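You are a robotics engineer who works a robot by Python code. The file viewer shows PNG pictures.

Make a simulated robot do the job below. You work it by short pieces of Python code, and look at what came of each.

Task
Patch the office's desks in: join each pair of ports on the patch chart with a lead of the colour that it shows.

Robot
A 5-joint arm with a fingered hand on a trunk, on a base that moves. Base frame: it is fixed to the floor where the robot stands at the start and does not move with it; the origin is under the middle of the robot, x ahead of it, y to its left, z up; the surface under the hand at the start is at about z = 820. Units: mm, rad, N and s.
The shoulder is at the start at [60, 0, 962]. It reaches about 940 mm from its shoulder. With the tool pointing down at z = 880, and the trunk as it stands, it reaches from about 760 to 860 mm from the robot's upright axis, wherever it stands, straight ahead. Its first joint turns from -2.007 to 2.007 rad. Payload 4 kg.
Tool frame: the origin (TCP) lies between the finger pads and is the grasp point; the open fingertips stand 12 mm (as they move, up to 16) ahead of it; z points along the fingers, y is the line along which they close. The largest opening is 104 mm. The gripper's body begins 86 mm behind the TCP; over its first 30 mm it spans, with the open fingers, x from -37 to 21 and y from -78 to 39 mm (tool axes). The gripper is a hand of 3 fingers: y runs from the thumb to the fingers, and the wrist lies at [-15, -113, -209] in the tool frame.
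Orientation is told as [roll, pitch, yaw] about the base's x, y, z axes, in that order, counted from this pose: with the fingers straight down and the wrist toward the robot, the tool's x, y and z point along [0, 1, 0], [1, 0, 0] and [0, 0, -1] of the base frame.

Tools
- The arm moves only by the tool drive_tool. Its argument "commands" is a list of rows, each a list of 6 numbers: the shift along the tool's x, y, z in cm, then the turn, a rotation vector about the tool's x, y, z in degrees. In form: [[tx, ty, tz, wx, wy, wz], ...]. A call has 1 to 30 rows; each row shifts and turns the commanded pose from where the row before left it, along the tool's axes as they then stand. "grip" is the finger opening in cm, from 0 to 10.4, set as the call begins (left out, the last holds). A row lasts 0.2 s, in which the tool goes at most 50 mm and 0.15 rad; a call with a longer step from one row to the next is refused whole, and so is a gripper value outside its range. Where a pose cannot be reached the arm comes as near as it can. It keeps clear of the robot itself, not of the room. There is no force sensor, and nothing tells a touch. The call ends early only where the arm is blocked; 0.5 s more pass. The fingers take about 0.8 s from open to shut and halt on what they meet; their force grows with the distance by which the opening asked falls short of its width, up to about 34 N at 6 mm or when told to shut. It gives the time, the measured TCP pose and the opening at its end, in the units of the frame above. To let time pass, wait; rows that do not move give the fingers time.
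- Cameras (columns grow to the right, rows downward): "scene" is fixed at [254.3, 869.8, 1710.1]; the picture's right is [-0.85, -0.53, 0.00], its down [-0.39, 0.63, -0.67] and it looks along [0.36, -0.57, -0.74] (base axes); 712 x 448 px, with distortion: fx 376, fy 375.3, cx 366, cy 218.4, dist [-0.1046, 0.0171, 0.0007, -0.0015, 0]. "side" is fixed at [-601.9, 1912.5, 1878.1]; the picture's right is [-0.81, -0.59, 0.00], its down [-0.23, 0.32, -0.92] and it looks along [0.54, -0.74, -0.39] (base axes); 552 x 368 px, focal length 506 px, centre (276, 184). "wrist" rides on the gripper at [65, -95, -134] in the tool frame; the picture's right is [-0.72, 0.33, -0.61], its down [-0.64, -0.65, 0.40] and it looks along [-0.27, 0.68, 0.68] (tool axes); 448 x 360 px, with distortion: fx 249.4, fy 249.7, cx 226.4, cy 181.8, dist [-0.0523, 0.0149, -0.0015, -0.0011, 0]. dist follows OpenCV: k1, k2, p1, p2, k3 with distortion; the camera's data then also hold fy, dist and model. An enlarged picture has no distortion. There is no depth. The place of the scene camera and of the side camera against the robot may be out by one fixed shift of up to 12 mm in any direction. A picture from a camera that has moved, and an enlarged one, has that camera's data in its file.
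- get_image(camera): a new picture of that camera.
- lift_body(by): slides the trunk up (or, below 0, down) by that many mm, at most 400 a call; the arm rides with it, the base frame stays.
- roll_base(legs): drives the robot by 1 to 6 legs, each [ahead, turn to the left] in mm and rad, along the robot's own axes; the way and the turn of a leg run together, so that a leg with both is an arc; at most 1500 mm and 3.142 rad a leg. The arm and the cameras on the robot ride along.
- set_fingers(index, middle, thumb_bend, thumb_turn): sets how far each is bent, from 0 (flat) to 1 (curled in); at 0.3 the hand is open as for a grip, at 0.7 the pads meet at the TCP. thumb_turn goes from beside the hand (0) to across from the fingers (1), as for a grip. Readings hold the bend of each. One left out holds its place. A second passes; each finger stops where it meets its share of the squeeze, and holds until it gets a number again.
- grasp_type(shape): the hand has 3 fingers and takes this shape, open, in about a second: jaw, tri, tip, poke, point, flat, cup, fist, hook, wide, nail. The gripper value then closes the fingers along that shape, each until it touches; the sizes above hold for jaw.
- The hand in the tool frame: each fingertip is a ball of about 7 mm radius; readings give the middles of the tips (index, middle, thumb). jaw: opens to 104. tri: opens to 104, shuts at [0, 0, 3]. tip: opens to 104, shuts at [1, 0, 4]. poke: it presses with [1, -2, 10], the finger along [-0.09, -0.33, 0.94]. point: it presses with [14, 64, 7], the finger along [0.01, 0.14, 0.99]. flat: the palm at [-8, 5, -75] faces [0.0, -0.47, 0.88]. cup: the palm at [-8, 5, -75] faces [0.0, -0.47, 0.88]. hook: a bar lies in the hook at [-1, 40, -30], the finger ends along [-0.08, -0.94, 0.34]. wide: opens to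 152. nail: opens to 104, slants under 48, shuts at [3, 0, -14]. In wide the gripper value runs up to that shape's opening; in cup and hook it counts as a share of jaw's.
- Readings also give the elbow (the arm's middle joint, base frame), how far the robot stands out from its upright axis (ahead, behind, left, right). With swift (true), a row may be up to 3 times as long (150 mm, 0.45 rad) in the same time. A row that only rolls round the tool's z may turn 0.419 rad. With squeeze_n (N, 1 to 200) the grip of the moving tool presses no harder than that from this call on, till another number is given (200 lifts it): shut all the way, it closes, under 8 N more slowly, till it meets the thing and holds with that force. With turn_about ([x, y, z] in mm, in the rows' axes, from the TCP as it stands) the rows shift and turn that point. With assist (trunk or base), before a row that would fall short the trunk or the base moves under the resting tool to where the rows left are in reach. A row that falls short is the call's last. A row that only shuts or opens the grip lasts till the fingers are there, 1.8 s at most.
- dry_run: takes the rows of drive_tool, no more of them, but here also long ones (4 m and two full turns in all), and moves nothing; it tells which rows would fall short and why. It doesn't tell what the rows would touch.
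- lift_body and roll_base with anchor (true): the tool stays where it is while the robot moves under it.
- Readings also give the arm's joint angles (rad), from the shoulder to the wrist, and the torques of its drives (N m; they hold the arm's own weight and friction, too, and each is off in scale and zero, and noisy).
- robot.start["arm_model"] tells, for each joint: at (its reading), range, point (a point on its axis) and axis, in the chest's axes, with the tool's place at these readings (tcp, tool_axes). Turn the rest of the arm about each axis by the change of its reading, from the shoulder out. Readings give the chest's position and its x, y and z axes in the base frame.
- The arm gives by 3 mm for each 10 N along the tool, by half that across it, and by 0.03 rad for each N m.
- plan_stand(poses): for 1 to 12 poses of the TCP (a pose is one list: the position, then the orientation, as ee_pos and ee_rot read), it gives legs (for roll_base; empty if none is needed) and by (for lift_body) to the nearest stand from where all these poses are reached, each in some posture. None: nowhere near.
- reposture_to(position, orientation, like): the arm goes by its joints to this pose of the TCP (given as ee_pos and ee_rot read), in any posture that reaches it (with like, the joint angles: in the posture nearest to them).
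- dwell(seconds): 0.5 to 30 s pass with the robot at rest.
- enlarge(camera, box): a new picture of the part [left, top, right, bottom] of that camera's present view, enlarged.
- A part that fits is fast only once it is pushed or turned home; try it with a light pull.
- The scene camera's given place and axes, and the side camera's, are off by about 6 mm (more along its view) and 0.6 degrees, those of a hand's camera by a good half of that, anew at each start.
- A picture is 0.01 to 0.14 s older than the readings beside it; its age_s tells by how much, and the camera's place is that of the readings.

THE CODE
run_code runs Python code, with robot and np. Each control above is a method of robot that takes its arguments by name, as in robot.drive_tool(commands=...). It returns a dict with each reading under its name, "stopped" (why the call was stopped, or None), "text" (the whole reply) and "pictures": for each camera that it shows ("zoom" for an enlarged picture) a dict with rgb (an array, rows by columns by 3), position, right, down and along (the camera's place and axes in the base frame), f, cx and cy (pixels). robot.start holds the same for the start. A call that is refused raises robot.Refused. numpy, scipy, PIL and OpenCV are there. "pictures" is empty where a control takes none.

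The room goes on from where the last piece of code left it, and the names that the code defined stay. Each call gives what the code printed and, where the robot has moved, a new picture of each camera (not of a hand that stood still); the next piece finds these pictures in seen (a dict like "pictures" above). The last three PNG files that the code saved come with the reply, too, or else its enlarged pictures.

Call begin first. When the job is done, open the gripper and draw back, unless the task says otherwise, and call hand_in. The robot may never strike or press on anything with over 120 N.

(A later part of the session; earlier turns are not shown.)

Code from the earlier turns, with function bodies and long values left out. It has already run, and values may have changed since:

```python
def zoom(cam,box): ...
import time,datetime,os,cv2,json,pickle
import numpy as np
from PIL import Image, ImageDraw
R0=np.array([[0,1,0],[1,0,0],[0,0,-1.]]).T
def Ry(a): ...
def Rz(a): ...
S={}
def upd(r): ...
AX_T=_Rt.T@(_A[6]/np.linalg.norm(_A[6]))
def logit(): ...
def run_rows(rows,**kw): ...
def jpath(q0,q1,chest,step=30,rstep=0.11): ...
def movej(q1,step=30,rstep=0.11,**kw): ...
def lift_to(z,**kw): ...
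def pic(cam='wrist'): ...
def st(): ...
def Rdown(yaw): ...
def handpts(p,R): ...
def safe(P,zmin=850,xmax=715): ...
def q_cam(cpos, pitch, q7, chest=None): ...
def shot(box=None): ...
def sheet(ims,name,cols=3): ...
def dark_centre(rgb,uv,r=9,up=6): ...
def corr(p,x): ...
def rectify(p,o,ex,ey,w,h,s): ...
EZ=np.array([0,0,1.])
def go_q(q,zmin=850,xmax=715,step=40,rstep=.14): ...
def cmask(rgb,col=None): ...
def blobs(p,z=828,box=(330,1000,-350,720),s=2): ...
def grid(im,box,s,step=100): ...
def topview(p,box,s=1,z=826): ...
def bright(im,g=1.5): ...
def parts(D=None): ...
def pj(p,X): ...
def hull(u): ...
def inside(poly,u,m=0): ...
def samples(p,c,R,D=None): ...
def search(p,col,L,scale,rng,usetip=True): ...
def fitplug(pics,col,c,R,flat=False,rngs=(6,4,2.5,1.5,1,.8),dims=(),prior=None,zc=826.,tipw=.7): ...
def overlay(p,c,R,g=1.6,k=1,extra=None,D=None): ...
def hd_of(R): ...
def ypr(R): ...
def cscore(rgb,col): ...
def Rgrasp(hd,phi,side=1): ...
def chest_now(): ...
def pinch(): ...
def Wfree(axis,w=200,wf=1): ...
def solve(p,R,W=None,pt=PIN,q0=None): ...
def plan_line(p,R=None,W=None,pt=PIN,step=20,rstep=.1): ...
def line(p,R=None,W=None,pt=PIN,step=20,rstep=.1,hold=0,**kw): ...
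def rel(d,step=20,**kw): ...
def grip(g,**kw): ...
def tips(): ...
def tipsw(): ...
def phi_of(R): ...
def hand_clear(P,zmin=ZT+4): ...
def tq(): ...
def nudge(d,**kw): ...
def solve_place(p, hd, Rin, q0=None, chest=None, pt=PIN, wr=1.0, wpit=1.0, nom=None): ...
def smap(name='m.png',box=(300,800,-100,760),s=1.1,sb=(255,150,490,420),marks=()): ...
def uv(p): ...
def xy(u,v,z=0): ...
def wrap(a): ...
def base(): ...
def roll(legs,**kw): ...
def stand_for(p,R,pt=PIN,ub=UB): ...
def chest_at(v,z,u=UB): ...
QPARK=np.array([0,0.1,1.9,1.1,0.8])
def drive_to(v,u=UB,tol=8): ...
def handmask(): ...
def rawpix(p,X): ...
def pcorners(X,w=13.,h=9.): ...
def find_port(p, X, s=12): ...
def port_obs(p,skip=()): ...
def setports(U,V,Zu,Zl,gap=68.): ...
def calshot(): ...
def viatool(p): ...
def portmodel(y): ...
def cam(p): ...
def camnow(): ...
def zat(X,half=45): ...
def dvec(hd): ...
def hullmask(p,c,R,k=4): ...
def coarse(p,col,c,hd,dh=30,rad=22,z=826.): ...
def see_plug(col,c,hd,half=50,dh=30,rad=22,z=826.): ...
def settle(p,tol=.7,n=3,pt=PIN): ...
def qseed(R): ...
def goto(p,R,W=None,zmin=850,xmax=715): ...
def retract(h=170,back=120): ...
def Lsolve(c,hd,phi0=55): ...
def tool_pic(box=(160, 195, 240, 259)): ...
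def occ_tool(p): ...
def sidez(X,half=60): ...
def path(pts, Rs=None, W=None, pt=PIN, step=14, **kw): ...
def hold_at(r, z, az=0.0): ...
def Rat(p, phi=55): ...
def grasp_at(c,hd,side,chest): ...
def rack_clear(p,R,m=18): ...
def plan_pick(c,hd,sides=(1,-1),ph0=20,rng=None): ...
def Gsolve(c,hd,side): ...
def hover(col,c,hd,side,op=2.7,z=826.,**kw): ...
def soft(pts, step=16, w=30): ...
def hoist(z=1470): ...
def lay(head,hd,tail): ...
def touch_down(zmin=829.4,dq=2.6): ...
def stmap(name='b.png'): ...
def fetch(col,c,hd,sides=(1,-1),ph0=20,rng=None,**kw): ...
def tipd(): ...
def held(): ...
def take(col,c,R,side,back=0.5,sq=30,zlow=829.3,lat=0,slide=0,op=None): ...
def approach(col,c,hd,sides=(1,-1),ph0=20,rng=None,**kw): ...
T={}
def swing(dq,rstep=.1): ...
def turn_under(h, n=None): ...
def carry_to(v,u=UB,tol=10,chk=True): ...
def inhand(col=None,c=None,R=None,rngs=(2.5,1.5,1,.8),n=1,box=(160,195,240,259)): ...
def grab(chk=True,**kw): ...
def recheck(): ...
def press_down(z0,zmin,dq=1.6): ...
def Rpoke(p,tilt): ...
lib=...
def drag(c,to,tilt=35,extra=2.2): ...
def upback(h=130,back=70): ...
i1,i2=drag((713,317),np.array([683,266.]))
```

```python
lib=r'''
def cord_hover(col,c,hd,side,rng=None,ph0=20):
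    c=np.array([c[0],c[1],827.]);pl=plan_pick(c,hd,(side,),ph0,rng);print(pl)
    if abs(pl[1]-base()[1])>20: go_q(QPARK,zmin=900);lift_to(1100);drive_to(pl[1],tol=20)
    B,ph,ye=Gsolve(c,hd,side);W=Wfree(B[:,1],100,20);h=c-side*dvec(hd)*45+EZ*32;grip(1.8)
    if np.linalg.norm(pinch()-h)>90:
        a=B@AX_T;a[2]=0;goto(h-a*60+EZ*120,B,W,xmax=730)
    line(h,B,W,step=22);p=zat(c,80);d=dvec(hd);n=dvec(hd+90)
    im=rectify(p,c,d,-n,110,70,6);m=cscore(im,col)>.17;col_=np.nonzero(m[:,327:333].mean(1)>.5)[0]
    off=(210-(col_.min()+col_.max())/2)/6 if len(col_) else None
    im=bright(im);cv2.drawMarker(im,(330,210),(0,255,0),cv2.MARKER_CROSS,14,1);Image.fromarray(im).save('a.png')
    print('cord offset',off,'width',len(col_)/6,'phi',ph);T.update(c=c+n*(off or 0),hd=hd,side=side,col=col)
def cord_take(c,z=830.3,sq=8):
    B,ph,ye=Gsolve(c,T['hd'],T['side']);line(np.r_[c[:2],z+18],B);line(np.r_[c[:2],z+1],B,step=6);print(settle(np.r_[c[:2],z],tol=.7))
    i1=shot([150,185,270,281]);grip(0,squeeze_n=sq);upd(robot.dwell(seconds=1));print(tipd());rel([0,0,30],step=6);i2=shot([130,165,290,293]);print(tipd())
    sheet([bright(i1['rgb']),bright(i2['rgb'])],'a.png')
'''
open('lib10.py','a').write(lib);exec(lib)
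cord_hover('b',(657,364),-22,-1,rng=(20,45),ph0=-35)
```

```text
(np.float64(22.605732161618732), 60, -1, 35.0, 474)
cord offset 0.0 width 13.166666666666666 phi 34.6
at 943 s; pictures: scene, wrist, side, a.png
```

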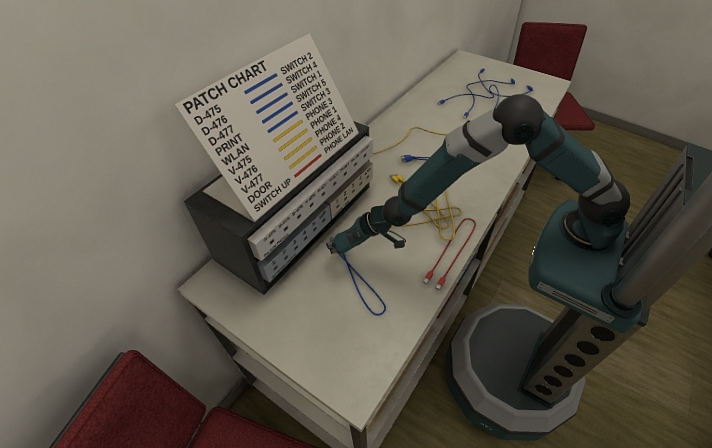

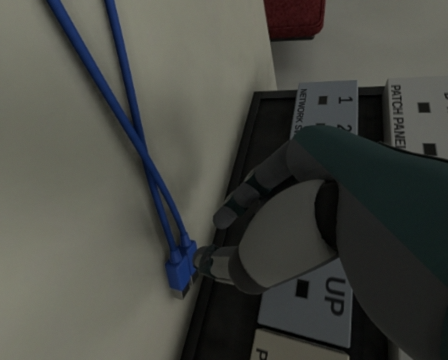

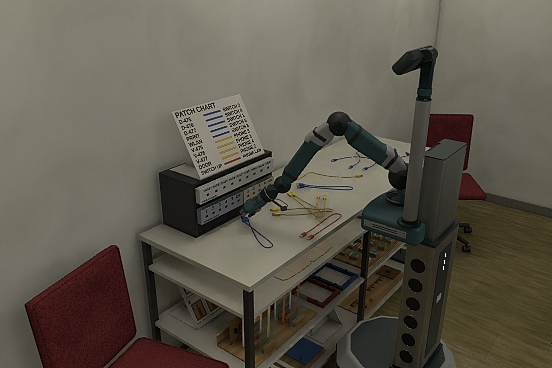

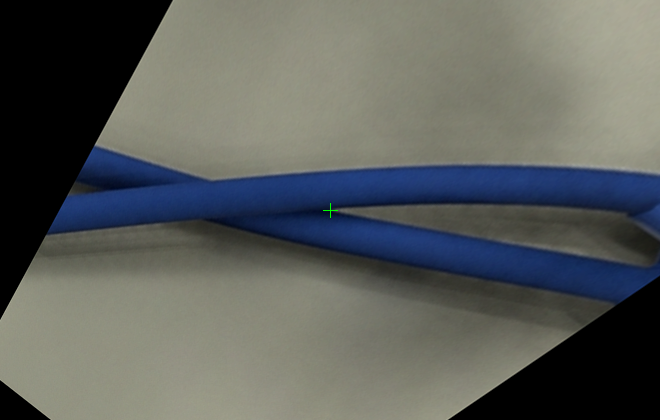

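```python
cord_take(T['c']+dvec(-22+90)*1.6+dvec(-22)*3,z=830.8)
```

```text
[-0.25 -0.08 -0.56]
14.7
14.7
at 951 s; pictures: scene, wrist, side, a.png
```

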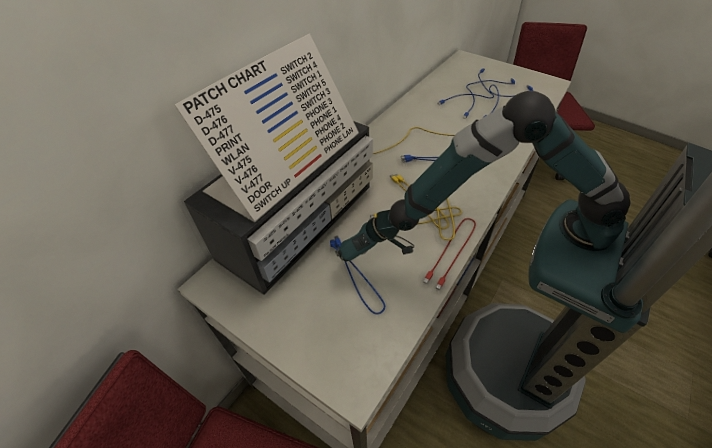

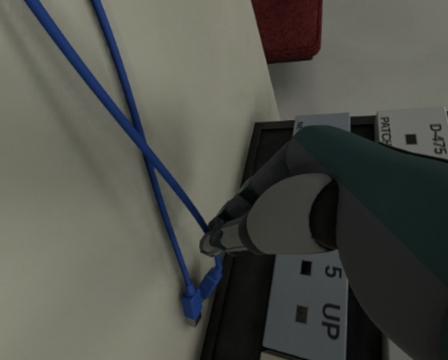

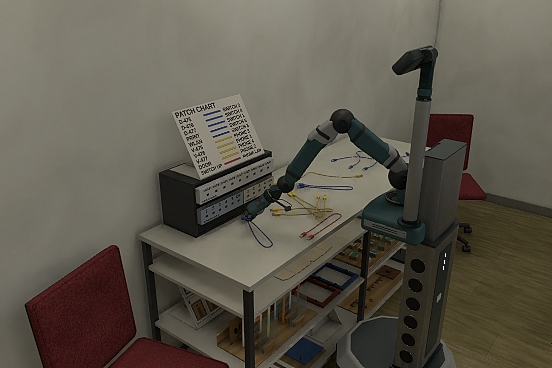

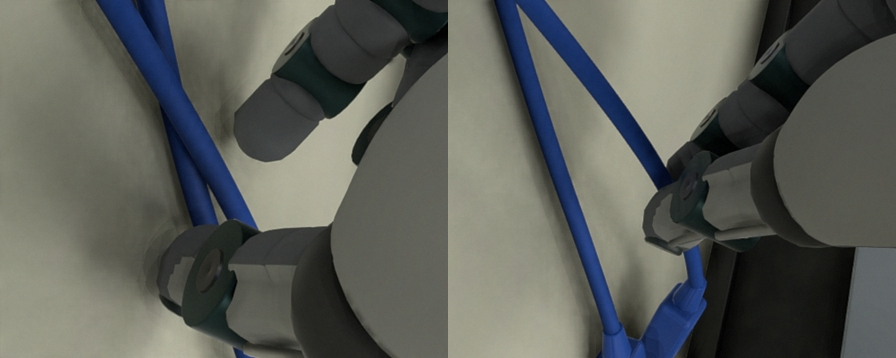

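```python
p=pinch();path([p+EZ*45,[625,300,900],[605,290,860],[590,300,836]],W=Wfree(EZ,60,3),step=10)
grip(2.2);upback();go_q(QPARK,zmin=900)
z=smap('a.png',box=(430,780,170,460),s=1.6,sb=(315,210,410,325))
```

```text
at 962 s; pictures: scene, wrist, side, a.png
```

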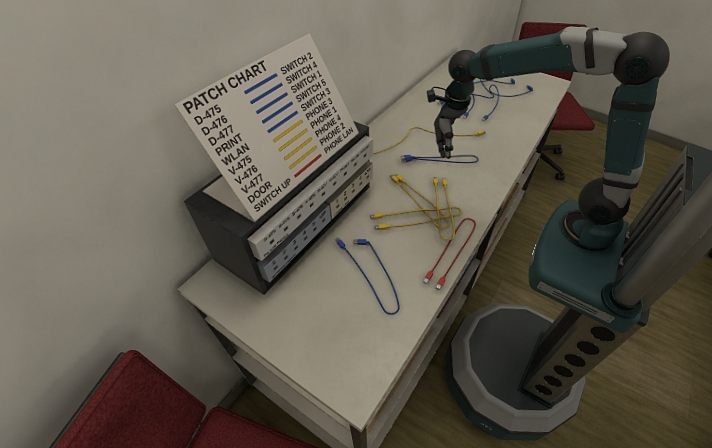

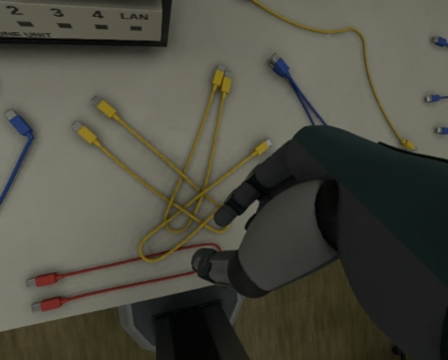

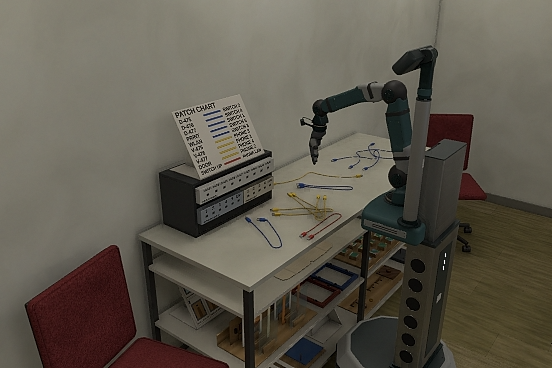

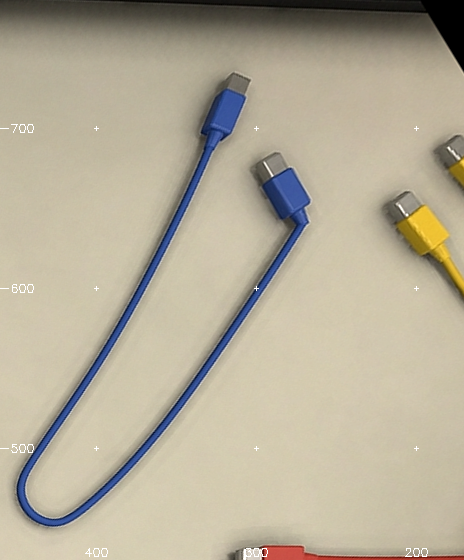

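```python
approach('b',(659,284),30,sides=(1,),ph0=40,dh=20,rad=10)
grab(sq=25)
soft([[620,290,950],[570,330,1100],[560,330,1250]],step=18);hoist(1470)
assert recheck()
lay(np.array([870,-570.]),62,np.array([830,-1040.]))
go_q(QPARK,zmin=900);stmap()
```

```text
(np.float64(19.606388795936756), 440, 1, 40.0, 374)
plug [656.72 279.85 826.41] [29.1  0.1  0.2] {'n': 153, 'of': 158, 'rms': 0.139, 'score': 0.91} phi 40.1 yawerr 0.0
touch [829.2, 0.3] phi 40.0 tips 28.1
{'n': 84, 'of': 157, 'rms': 0.067, 'yaw': 5.8, 'phi': 41.4, 'roll': 0.5, 'pinch': [-0.5, -0.2, 1.4], 'tips': 23.9}
{'n': 76, 'of': 158, 'rms': 0.083, 'yaw': 4.6, 'phi': 38.3, 'roll': 1.8, 'pinch': [0.4, -0.7, 1.8], 'tips': 23.2}
lay stand -699 [62.  -0.3  0.2]
at 1076 s; pictures: scene, wrist, side, a.png, c.png, b.png
```

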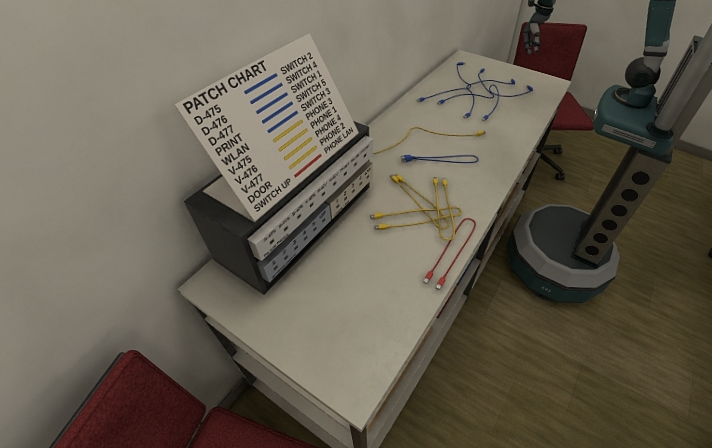

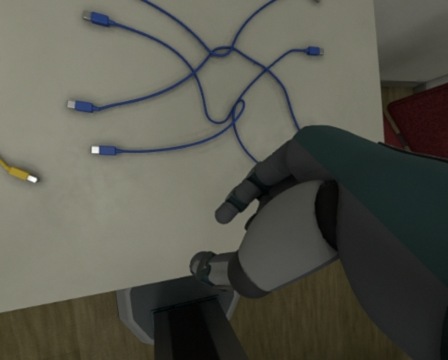

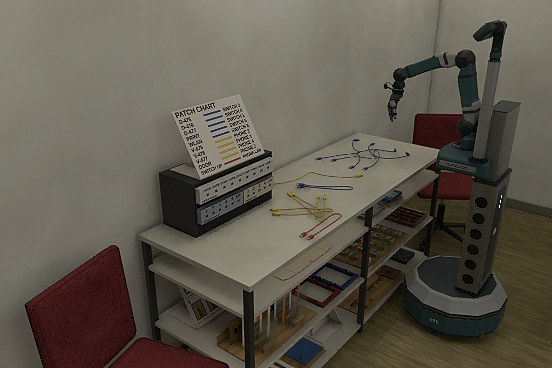

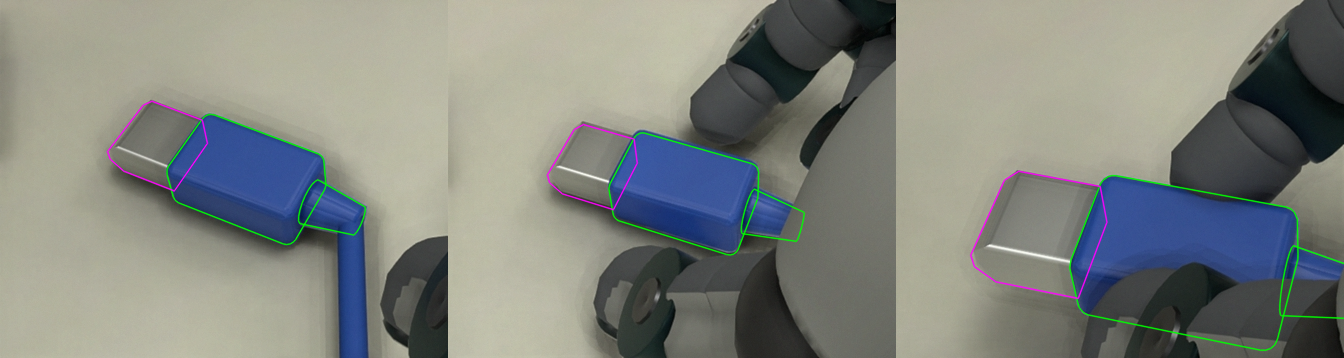

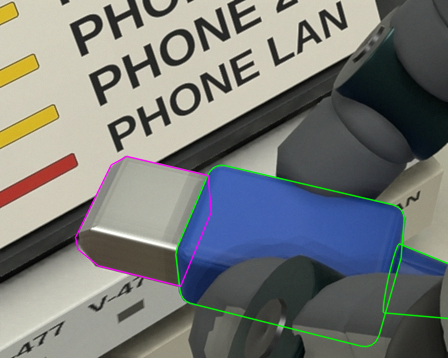

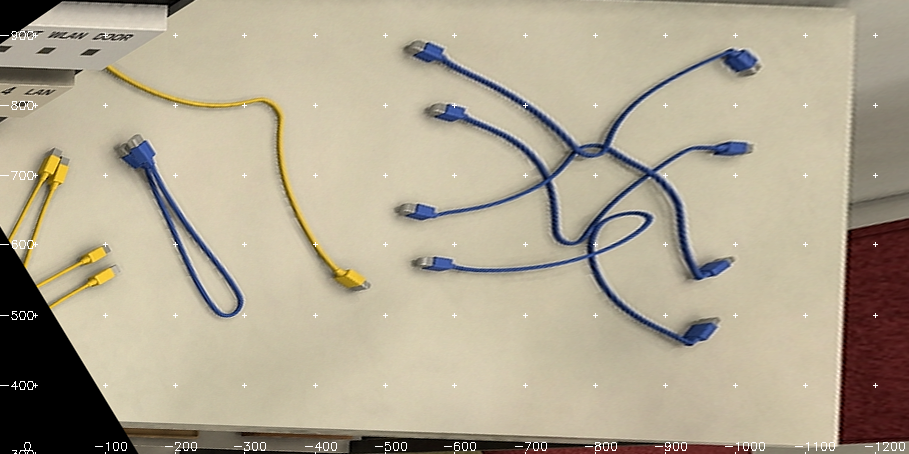

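```python
approach('y',(552,-95),-62,sides=(-1,),dh=20,rad=12)
grab(op=2.5,lat=-1,sq=25)
ims=[]
soft([[560,-60,950],[550,0,1100]],step=14);ims.append(sidez([540,50,930],70))
soft([[545,30,1250]],step=14);ims.append(sidez([540,50,930],70));hoist(1470);ims.append(sidez([540,50,930],70))
sheet(ims,'b.png');print(recheck())
```

```text
(np.float64(8.0), -699, -1, -17.0, 638)
plug [552.32 -97.49 826.38] [-61.1   0.1  -0.1] {'n': 137, 'of': 143, 'rms': 0.155, 'score': 0.93} phi -16.1 yawerr -0.0
touch [829.0, 0.4] phi -16.2 tips 24.2
{'n': 44, 'of': 158, 'rms': 0.051, 'yaw': 6.2, 'phi': -15.5, 'roll': -5.2, 'pinch': [-1.0, 0.3, 2.6], 'tips': 24.2}
{'n': 40, 'of': 162, 'rms': 0.062, 'yaw': 5.2, 'phi': -26.9, 'roll': -5.7, 'pinch': [-1.5, 0.2, 2.9], 'tips': 23.2}
True
at 1105 s; pictures: scene, wrist, side, a.png, b.png, c.png
```

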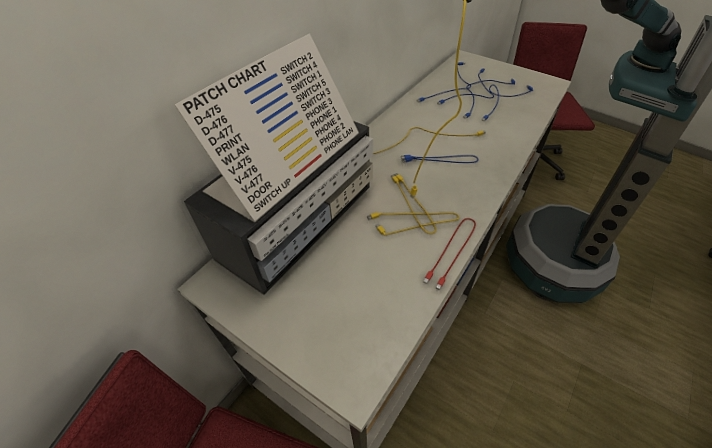

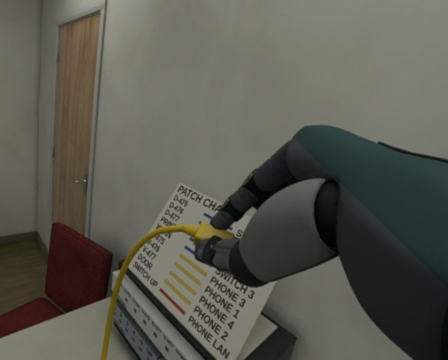

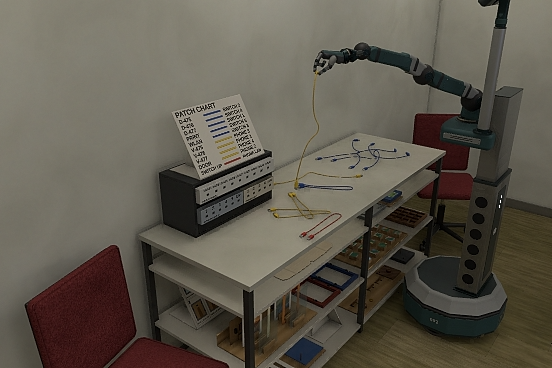

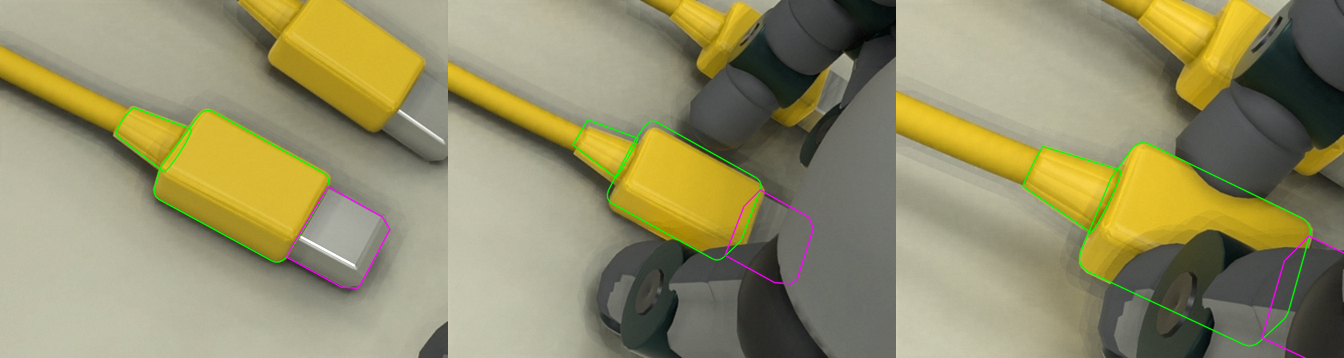

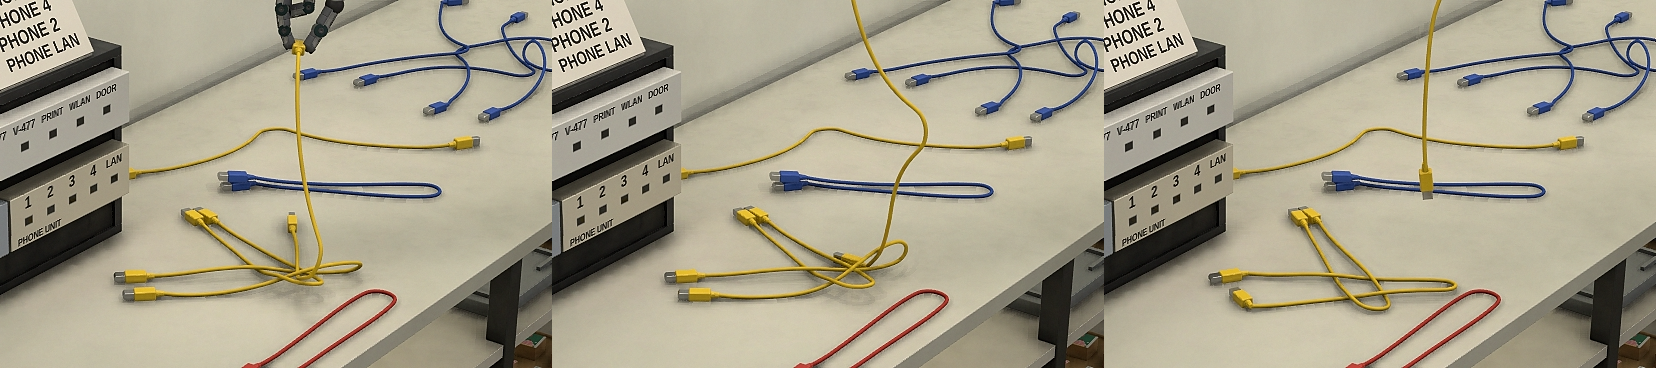

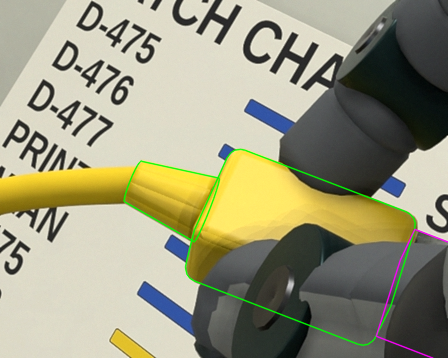

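```python
lay(np.array([480,-370.]),85,np.array([450,-870.]))
go_q(QPARK,zmin=900);stmap();z=smap('a.png',box=(380,780,-200,320),s=1.6,sb=(360,135,490,295))
```

```text
lay stand -515 [85.   2.4 -1.5]
STOP None ['out of reach, approached as far as the arm can: row 5 (row 5: joint 2 at its end (1 is at the shoulder); short by 11.0 mm and 0.035 rad)']
at 1194 s; pictures: scene, wrist, side, b.png, a.png
```

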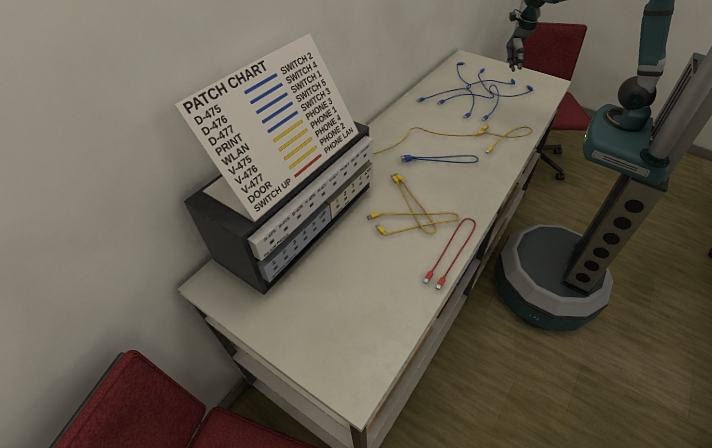

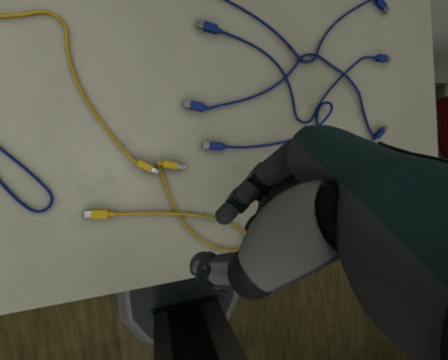

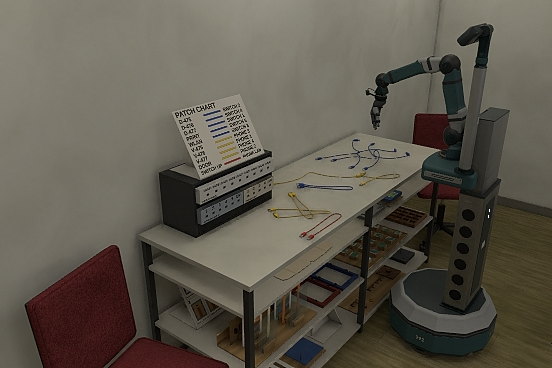

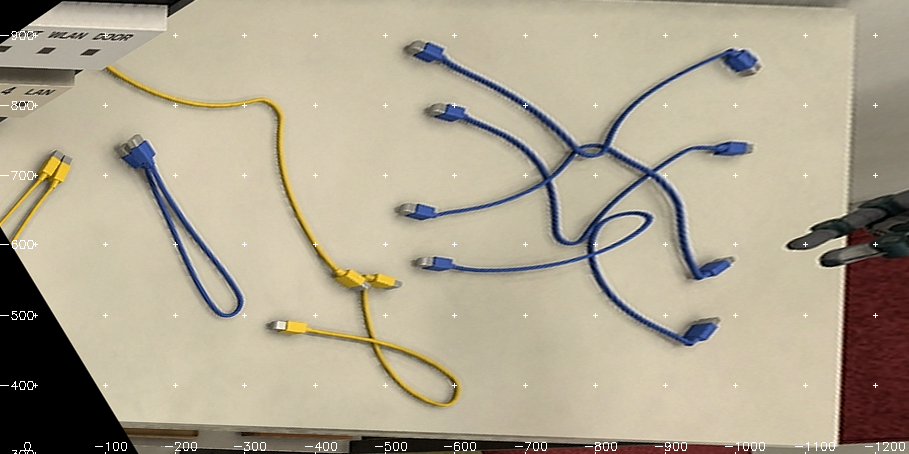

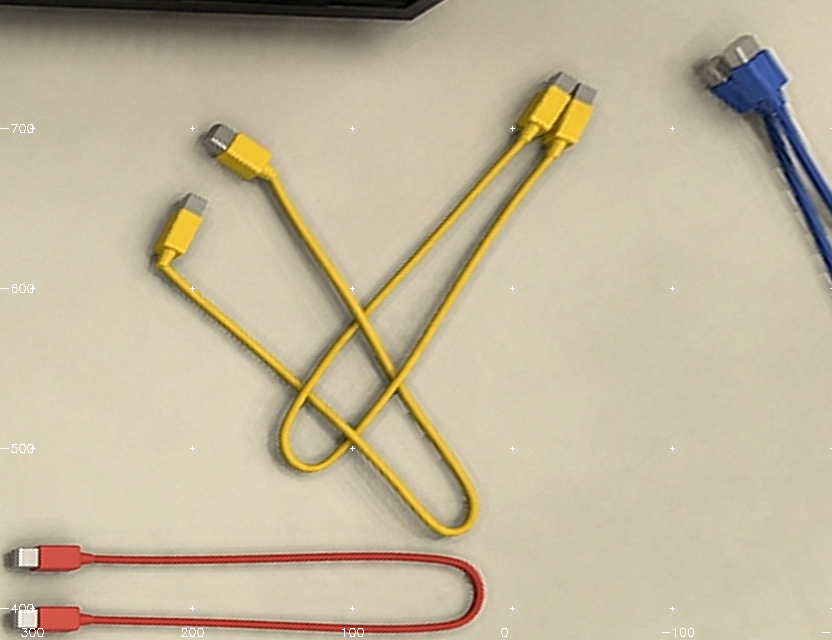

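```python
lib=r'''
def run_rows(rows,**kw):
    r=None
    for i in range(0,len(rows),30):
        r=upd(robot.drive_tool(commands=rows[i:i+30],**kw))
        if r['stopped'] or 'short by' in r['text']:
            raise RuntimeError('STOP %s %s'%(r['stopped'],[l for l in r['text'].split('\n') if 'short' in l or 'row' in l]))
    return r
'''
open('lib10.py','a').write(lib);exec(lib)
approach('y',(682,166),57,sides=(1,),ph0=57,rng=(54,61),dh=20,rad=12)
grab(op=2.7,sq=30)
ims=[]
soft([[660,160,950],[600,120,1100]],step=14);ims.append(sidez([560,80,930],70))
soft([[570,70,1250]],step=14);ims.append(sidez([560,80,930],70));hoist(1470);ims.append(sidez([560,80,930],70))
sheet(ims,'b.png');print(recheck())
```

```text
(np.float64(23.88441371967245), -20, 1, 55.0, 397)
plug [681.1  164.99 826.44] [55.2 -0.   0.1] {'n': 153, 'of': 155, 'rms': 0.151, 'score': 0.94} phi 57.6 yawerr -0.0
touch [829.2, 0.9] phi 57.5 tips 27.9
{'n': 71, 'of': 148, 'rms': 0.082, 'yaw': 5.0, 'phi': 59.7, 'roll': 1.3, 'pinch': [-0.5, -0.2, 2.0], 'tips': 24.3}
{'n': 83, 'of': 152, 'rms': 0.084, 'yaw': 2.8, 'phi': 53.2, 'roll': 0.5, 'pinch': [-0.9, -0.1, 0.7], 'tips': 22.1}
True
at 1240 s; pictures: scene, wrist, side, a.png, b.png, c.png
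```

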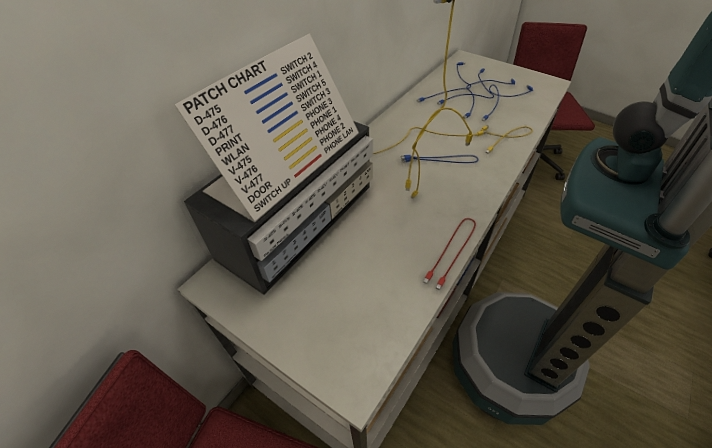

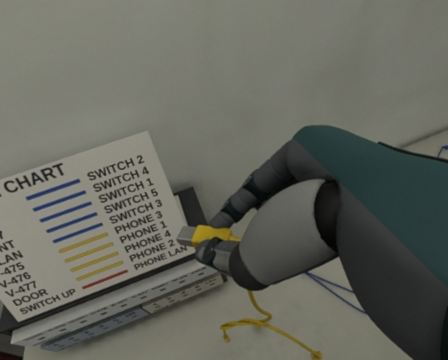

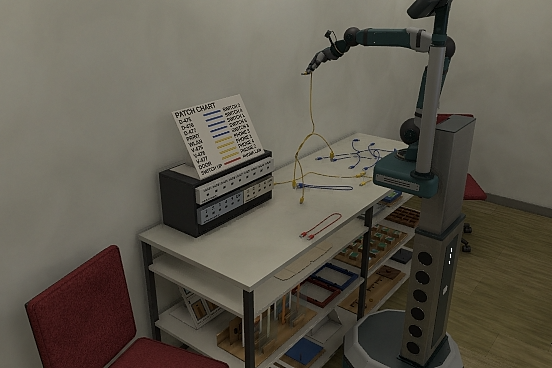

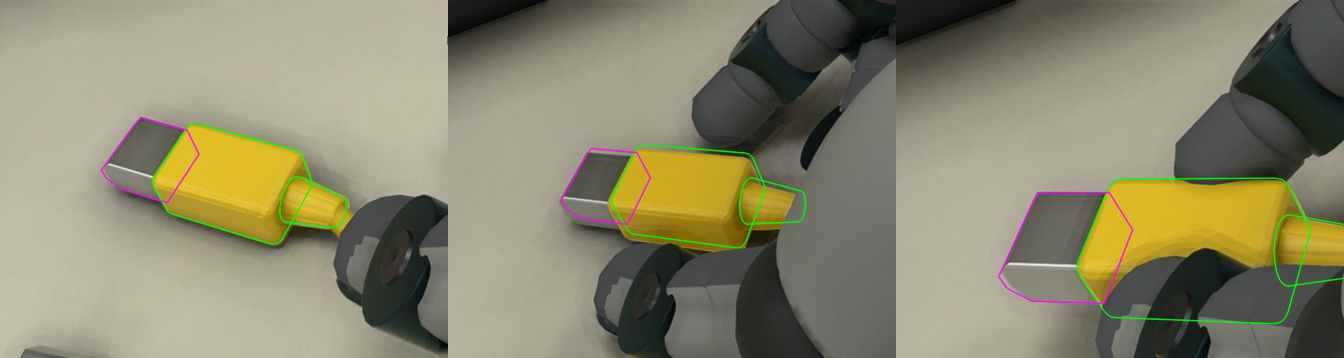

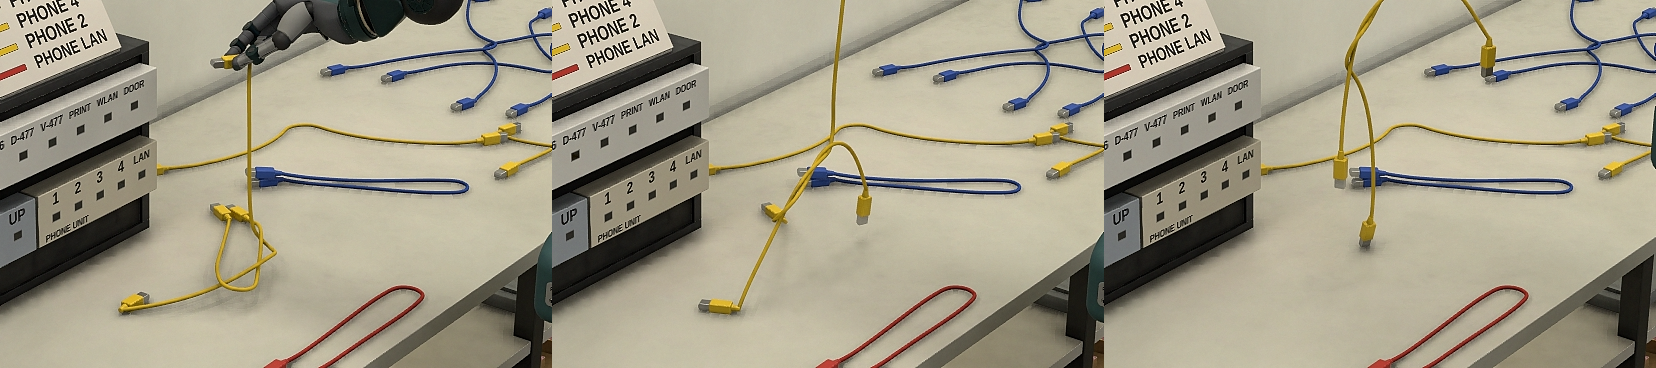

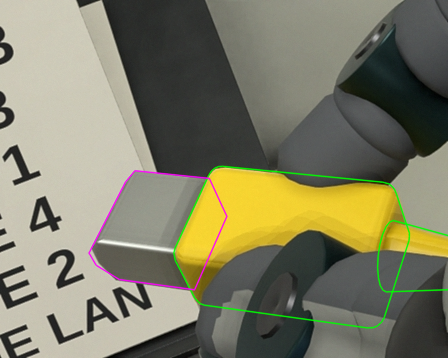

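```python
sheet([bright(zoom('scene',[390,80,490,200])['rgb']),bright(zoom('side',[280,115,350,210])['rgb'])],'a.png')
```

```text
at 1242 s; pictures: a.png
```

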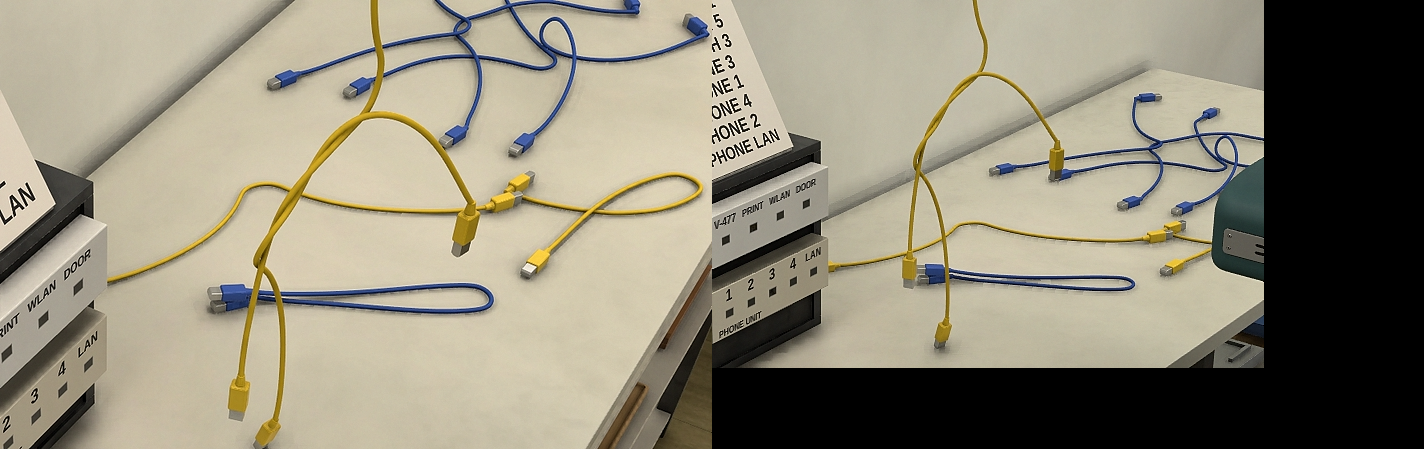

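```python
soft([[560,200,1500]],step=14)
def shake(d,n):
    v=S['R'].T@np.array(d,float)/10;up=[*map(float,v),0,0,0];dn=[*map(float,-v),0,0,0];z=[0]*6
    run_rows([up,dn]*n,swift=True)
ims=[]
for k in range(2):
    shake([0,0,70],6);ims.append(sidez([550,200,1050],90))
print(recheck());sheet(ims,'a.png')
```

```text
{'n': 73, 'of': 152, 'rms': 0.114, 'yaw': 0.0, 'phi': 45.1, 'roll': 0.6, 'pinch': [-1.7, -0.6, 0.5], 'tips': 22.0}
True
at 1251 s; pictures: scene, wrist, side, c.png, a.png
```

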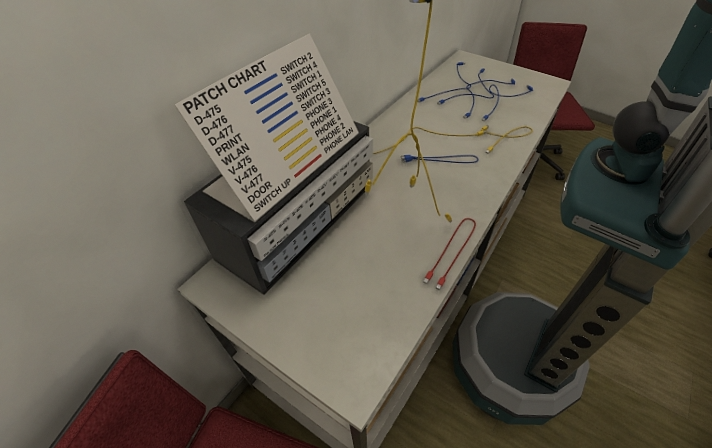

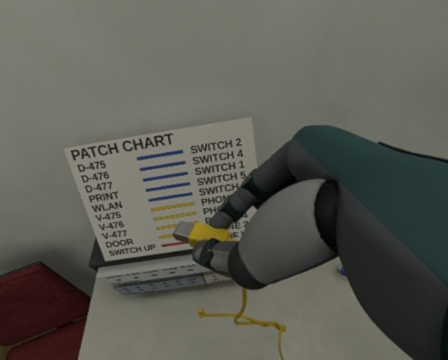

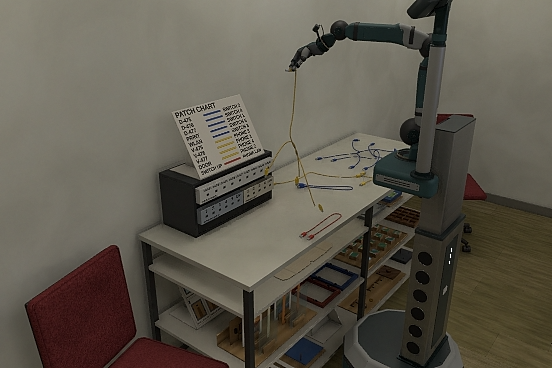

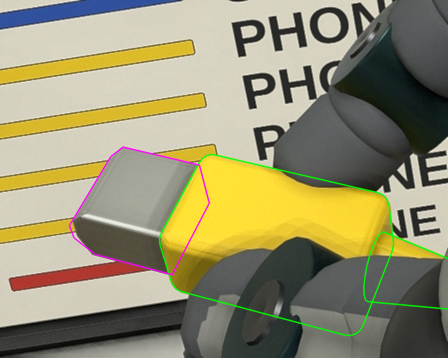

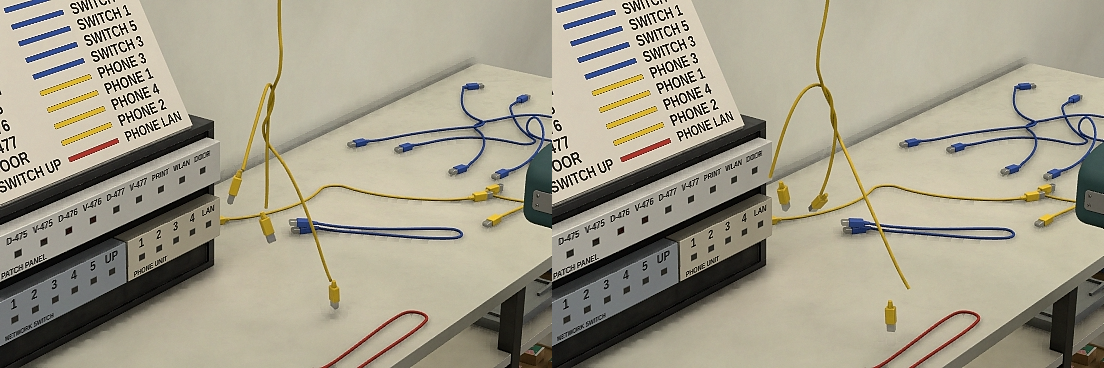

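```python
upd(robot.dwell(seconds=4))
sheet([bright(zoom('scene',[350,100,480,240])['rgb']),bright(zoom('side',[255,120,345,225])['rgb'])],'a.png')
```

```text
at 1259 s; pictures: scene, wrist, side, a.png
```

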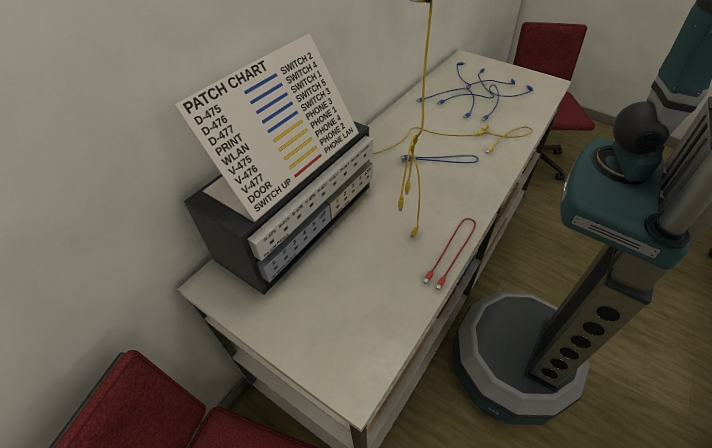

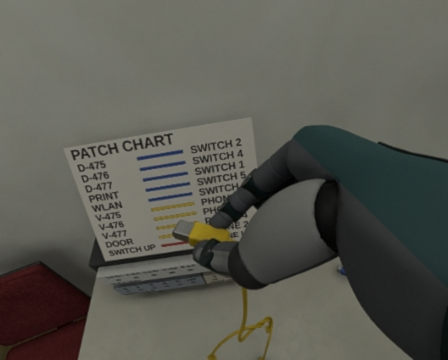

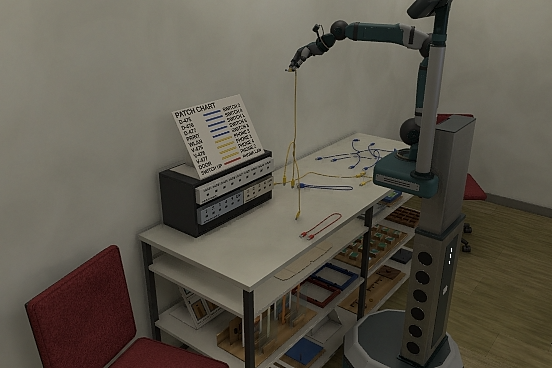

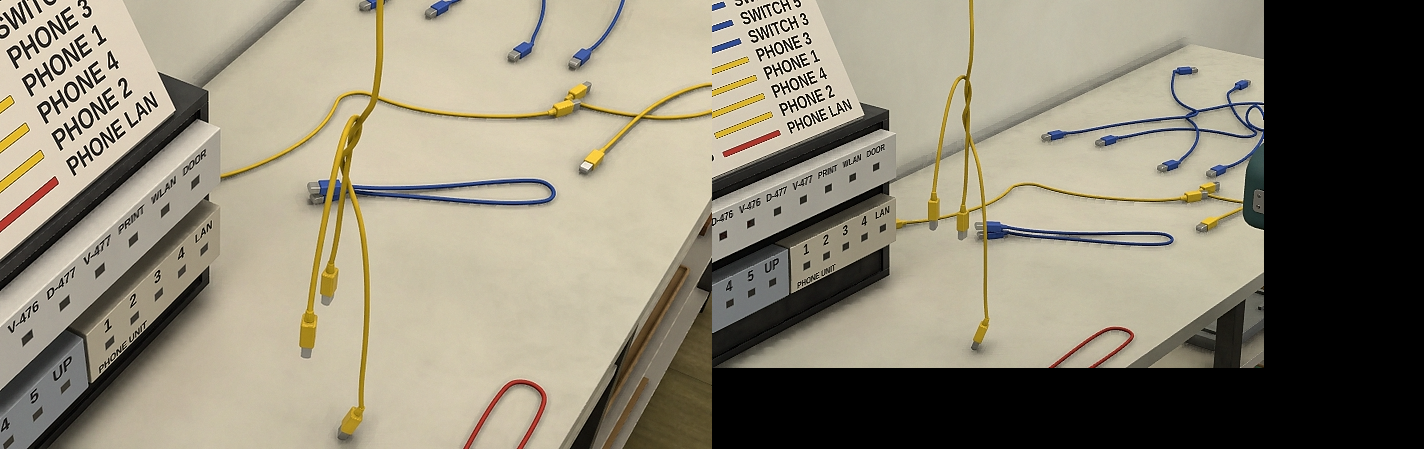

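```python
def lower_trunk(z):
    lift_to(z)
soft([[560,230,1420]],step=12);lift_to(1130)
soft([[570,330,1150],[580,430,1000],[590,520,890],[595,580,850]],step=12)
zl=tipsw()[[0,2],2].min();rel([0,0,833-zl],step=5);touch_down(zmin=pinch()[2]-3.2);grip(2.6);upback(200,200);go_q(QPARK,zmin=900)
z=smap('a.png',box=(380,780,0,640),s=1.6,sb=(300,160,470,350))
```

```text
at 1289 s; pictures: scene, wrist, side, a.png
```

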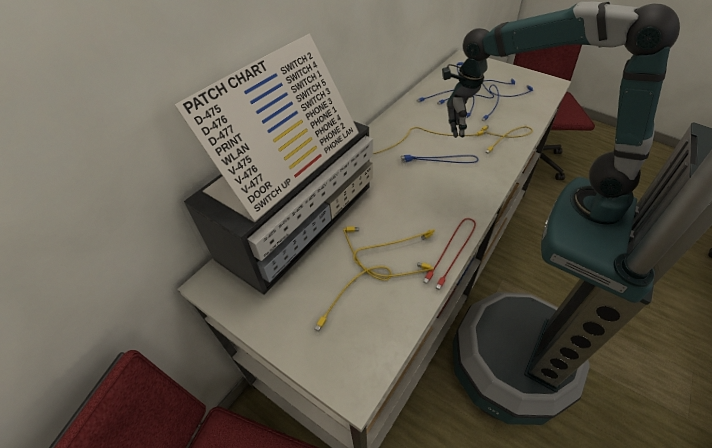

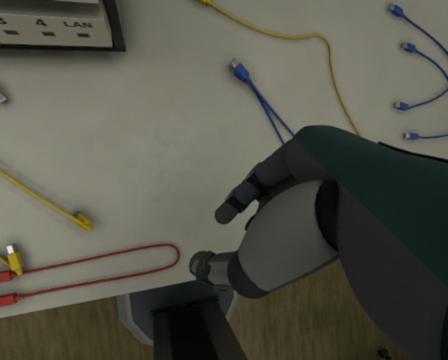

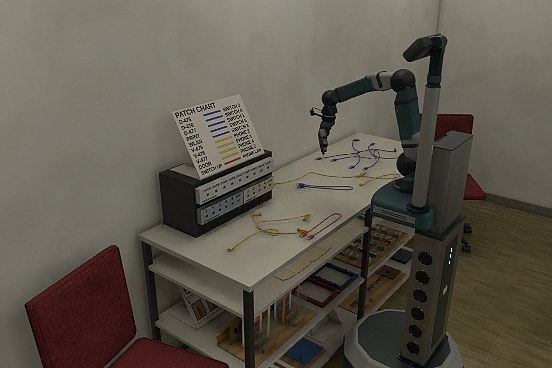

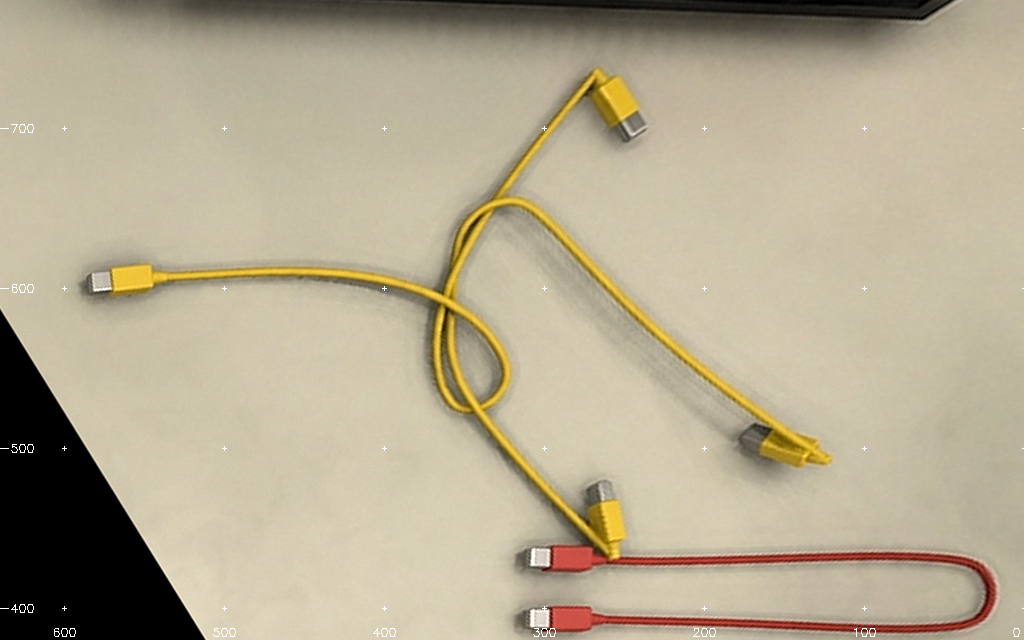

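```python
sheet([bright(zoom('scene',[343,238,403,288])['rgb']),bright(zoom('side',[245,212,290,240])['rgb'])],'a.png')
```

```text
at 1289 s; pictures: a.png
```

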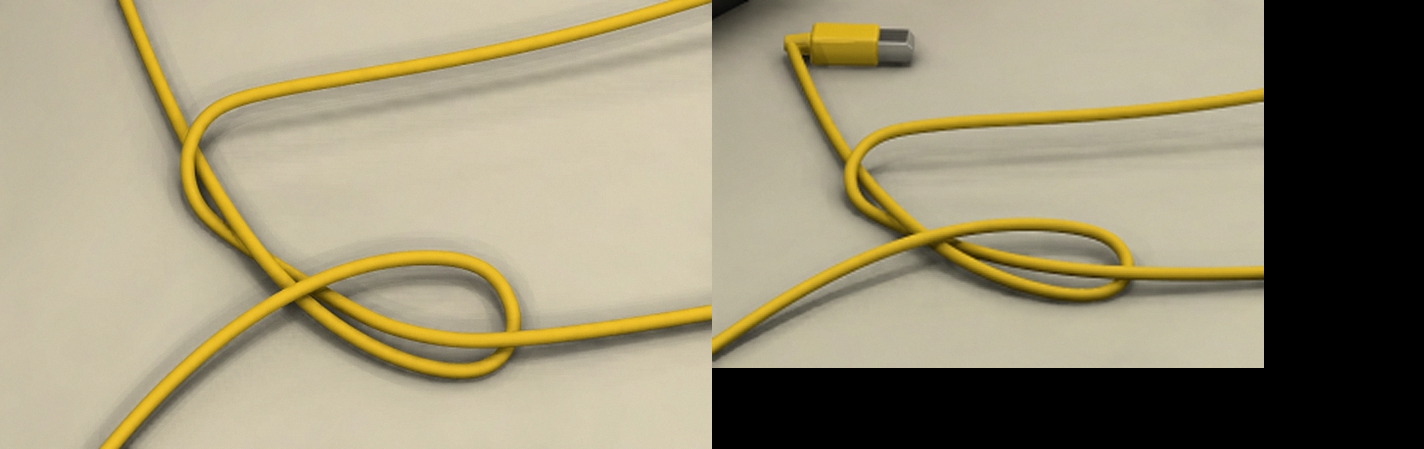

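```python
approach('y',(500,151),80,sides=(1,),ph0=20,dh=20,rad=10)
grab(op=3.0,sq=20,chk=False)
```

```text
(np.float64(33.17317125315665), -120, 1, 39.0, 304)
plug [505.89 163.88 826.03] [68.3  0.  -0. ] {'n': 61, 'of': 153, 'rms': 0.233, 'score': 0.6} phi 76.7 yawerr 0.0
Traceback (most recent call last):
  File "code72", line 2, in <module>
    grab(op=3.0,sq=20,chk=False)
    ~~~~^^^^^^^^^^^^^^^^^^^^^^^^
RuntimeError: STOP stopped in row 1: the arm was blocked; the commanded pose is now the measured one ['stopped in row 1: the arm was blocked; the commanded pose is now the measured one']
at 1311 s; pictures: scene, wrist, side, a.png
```

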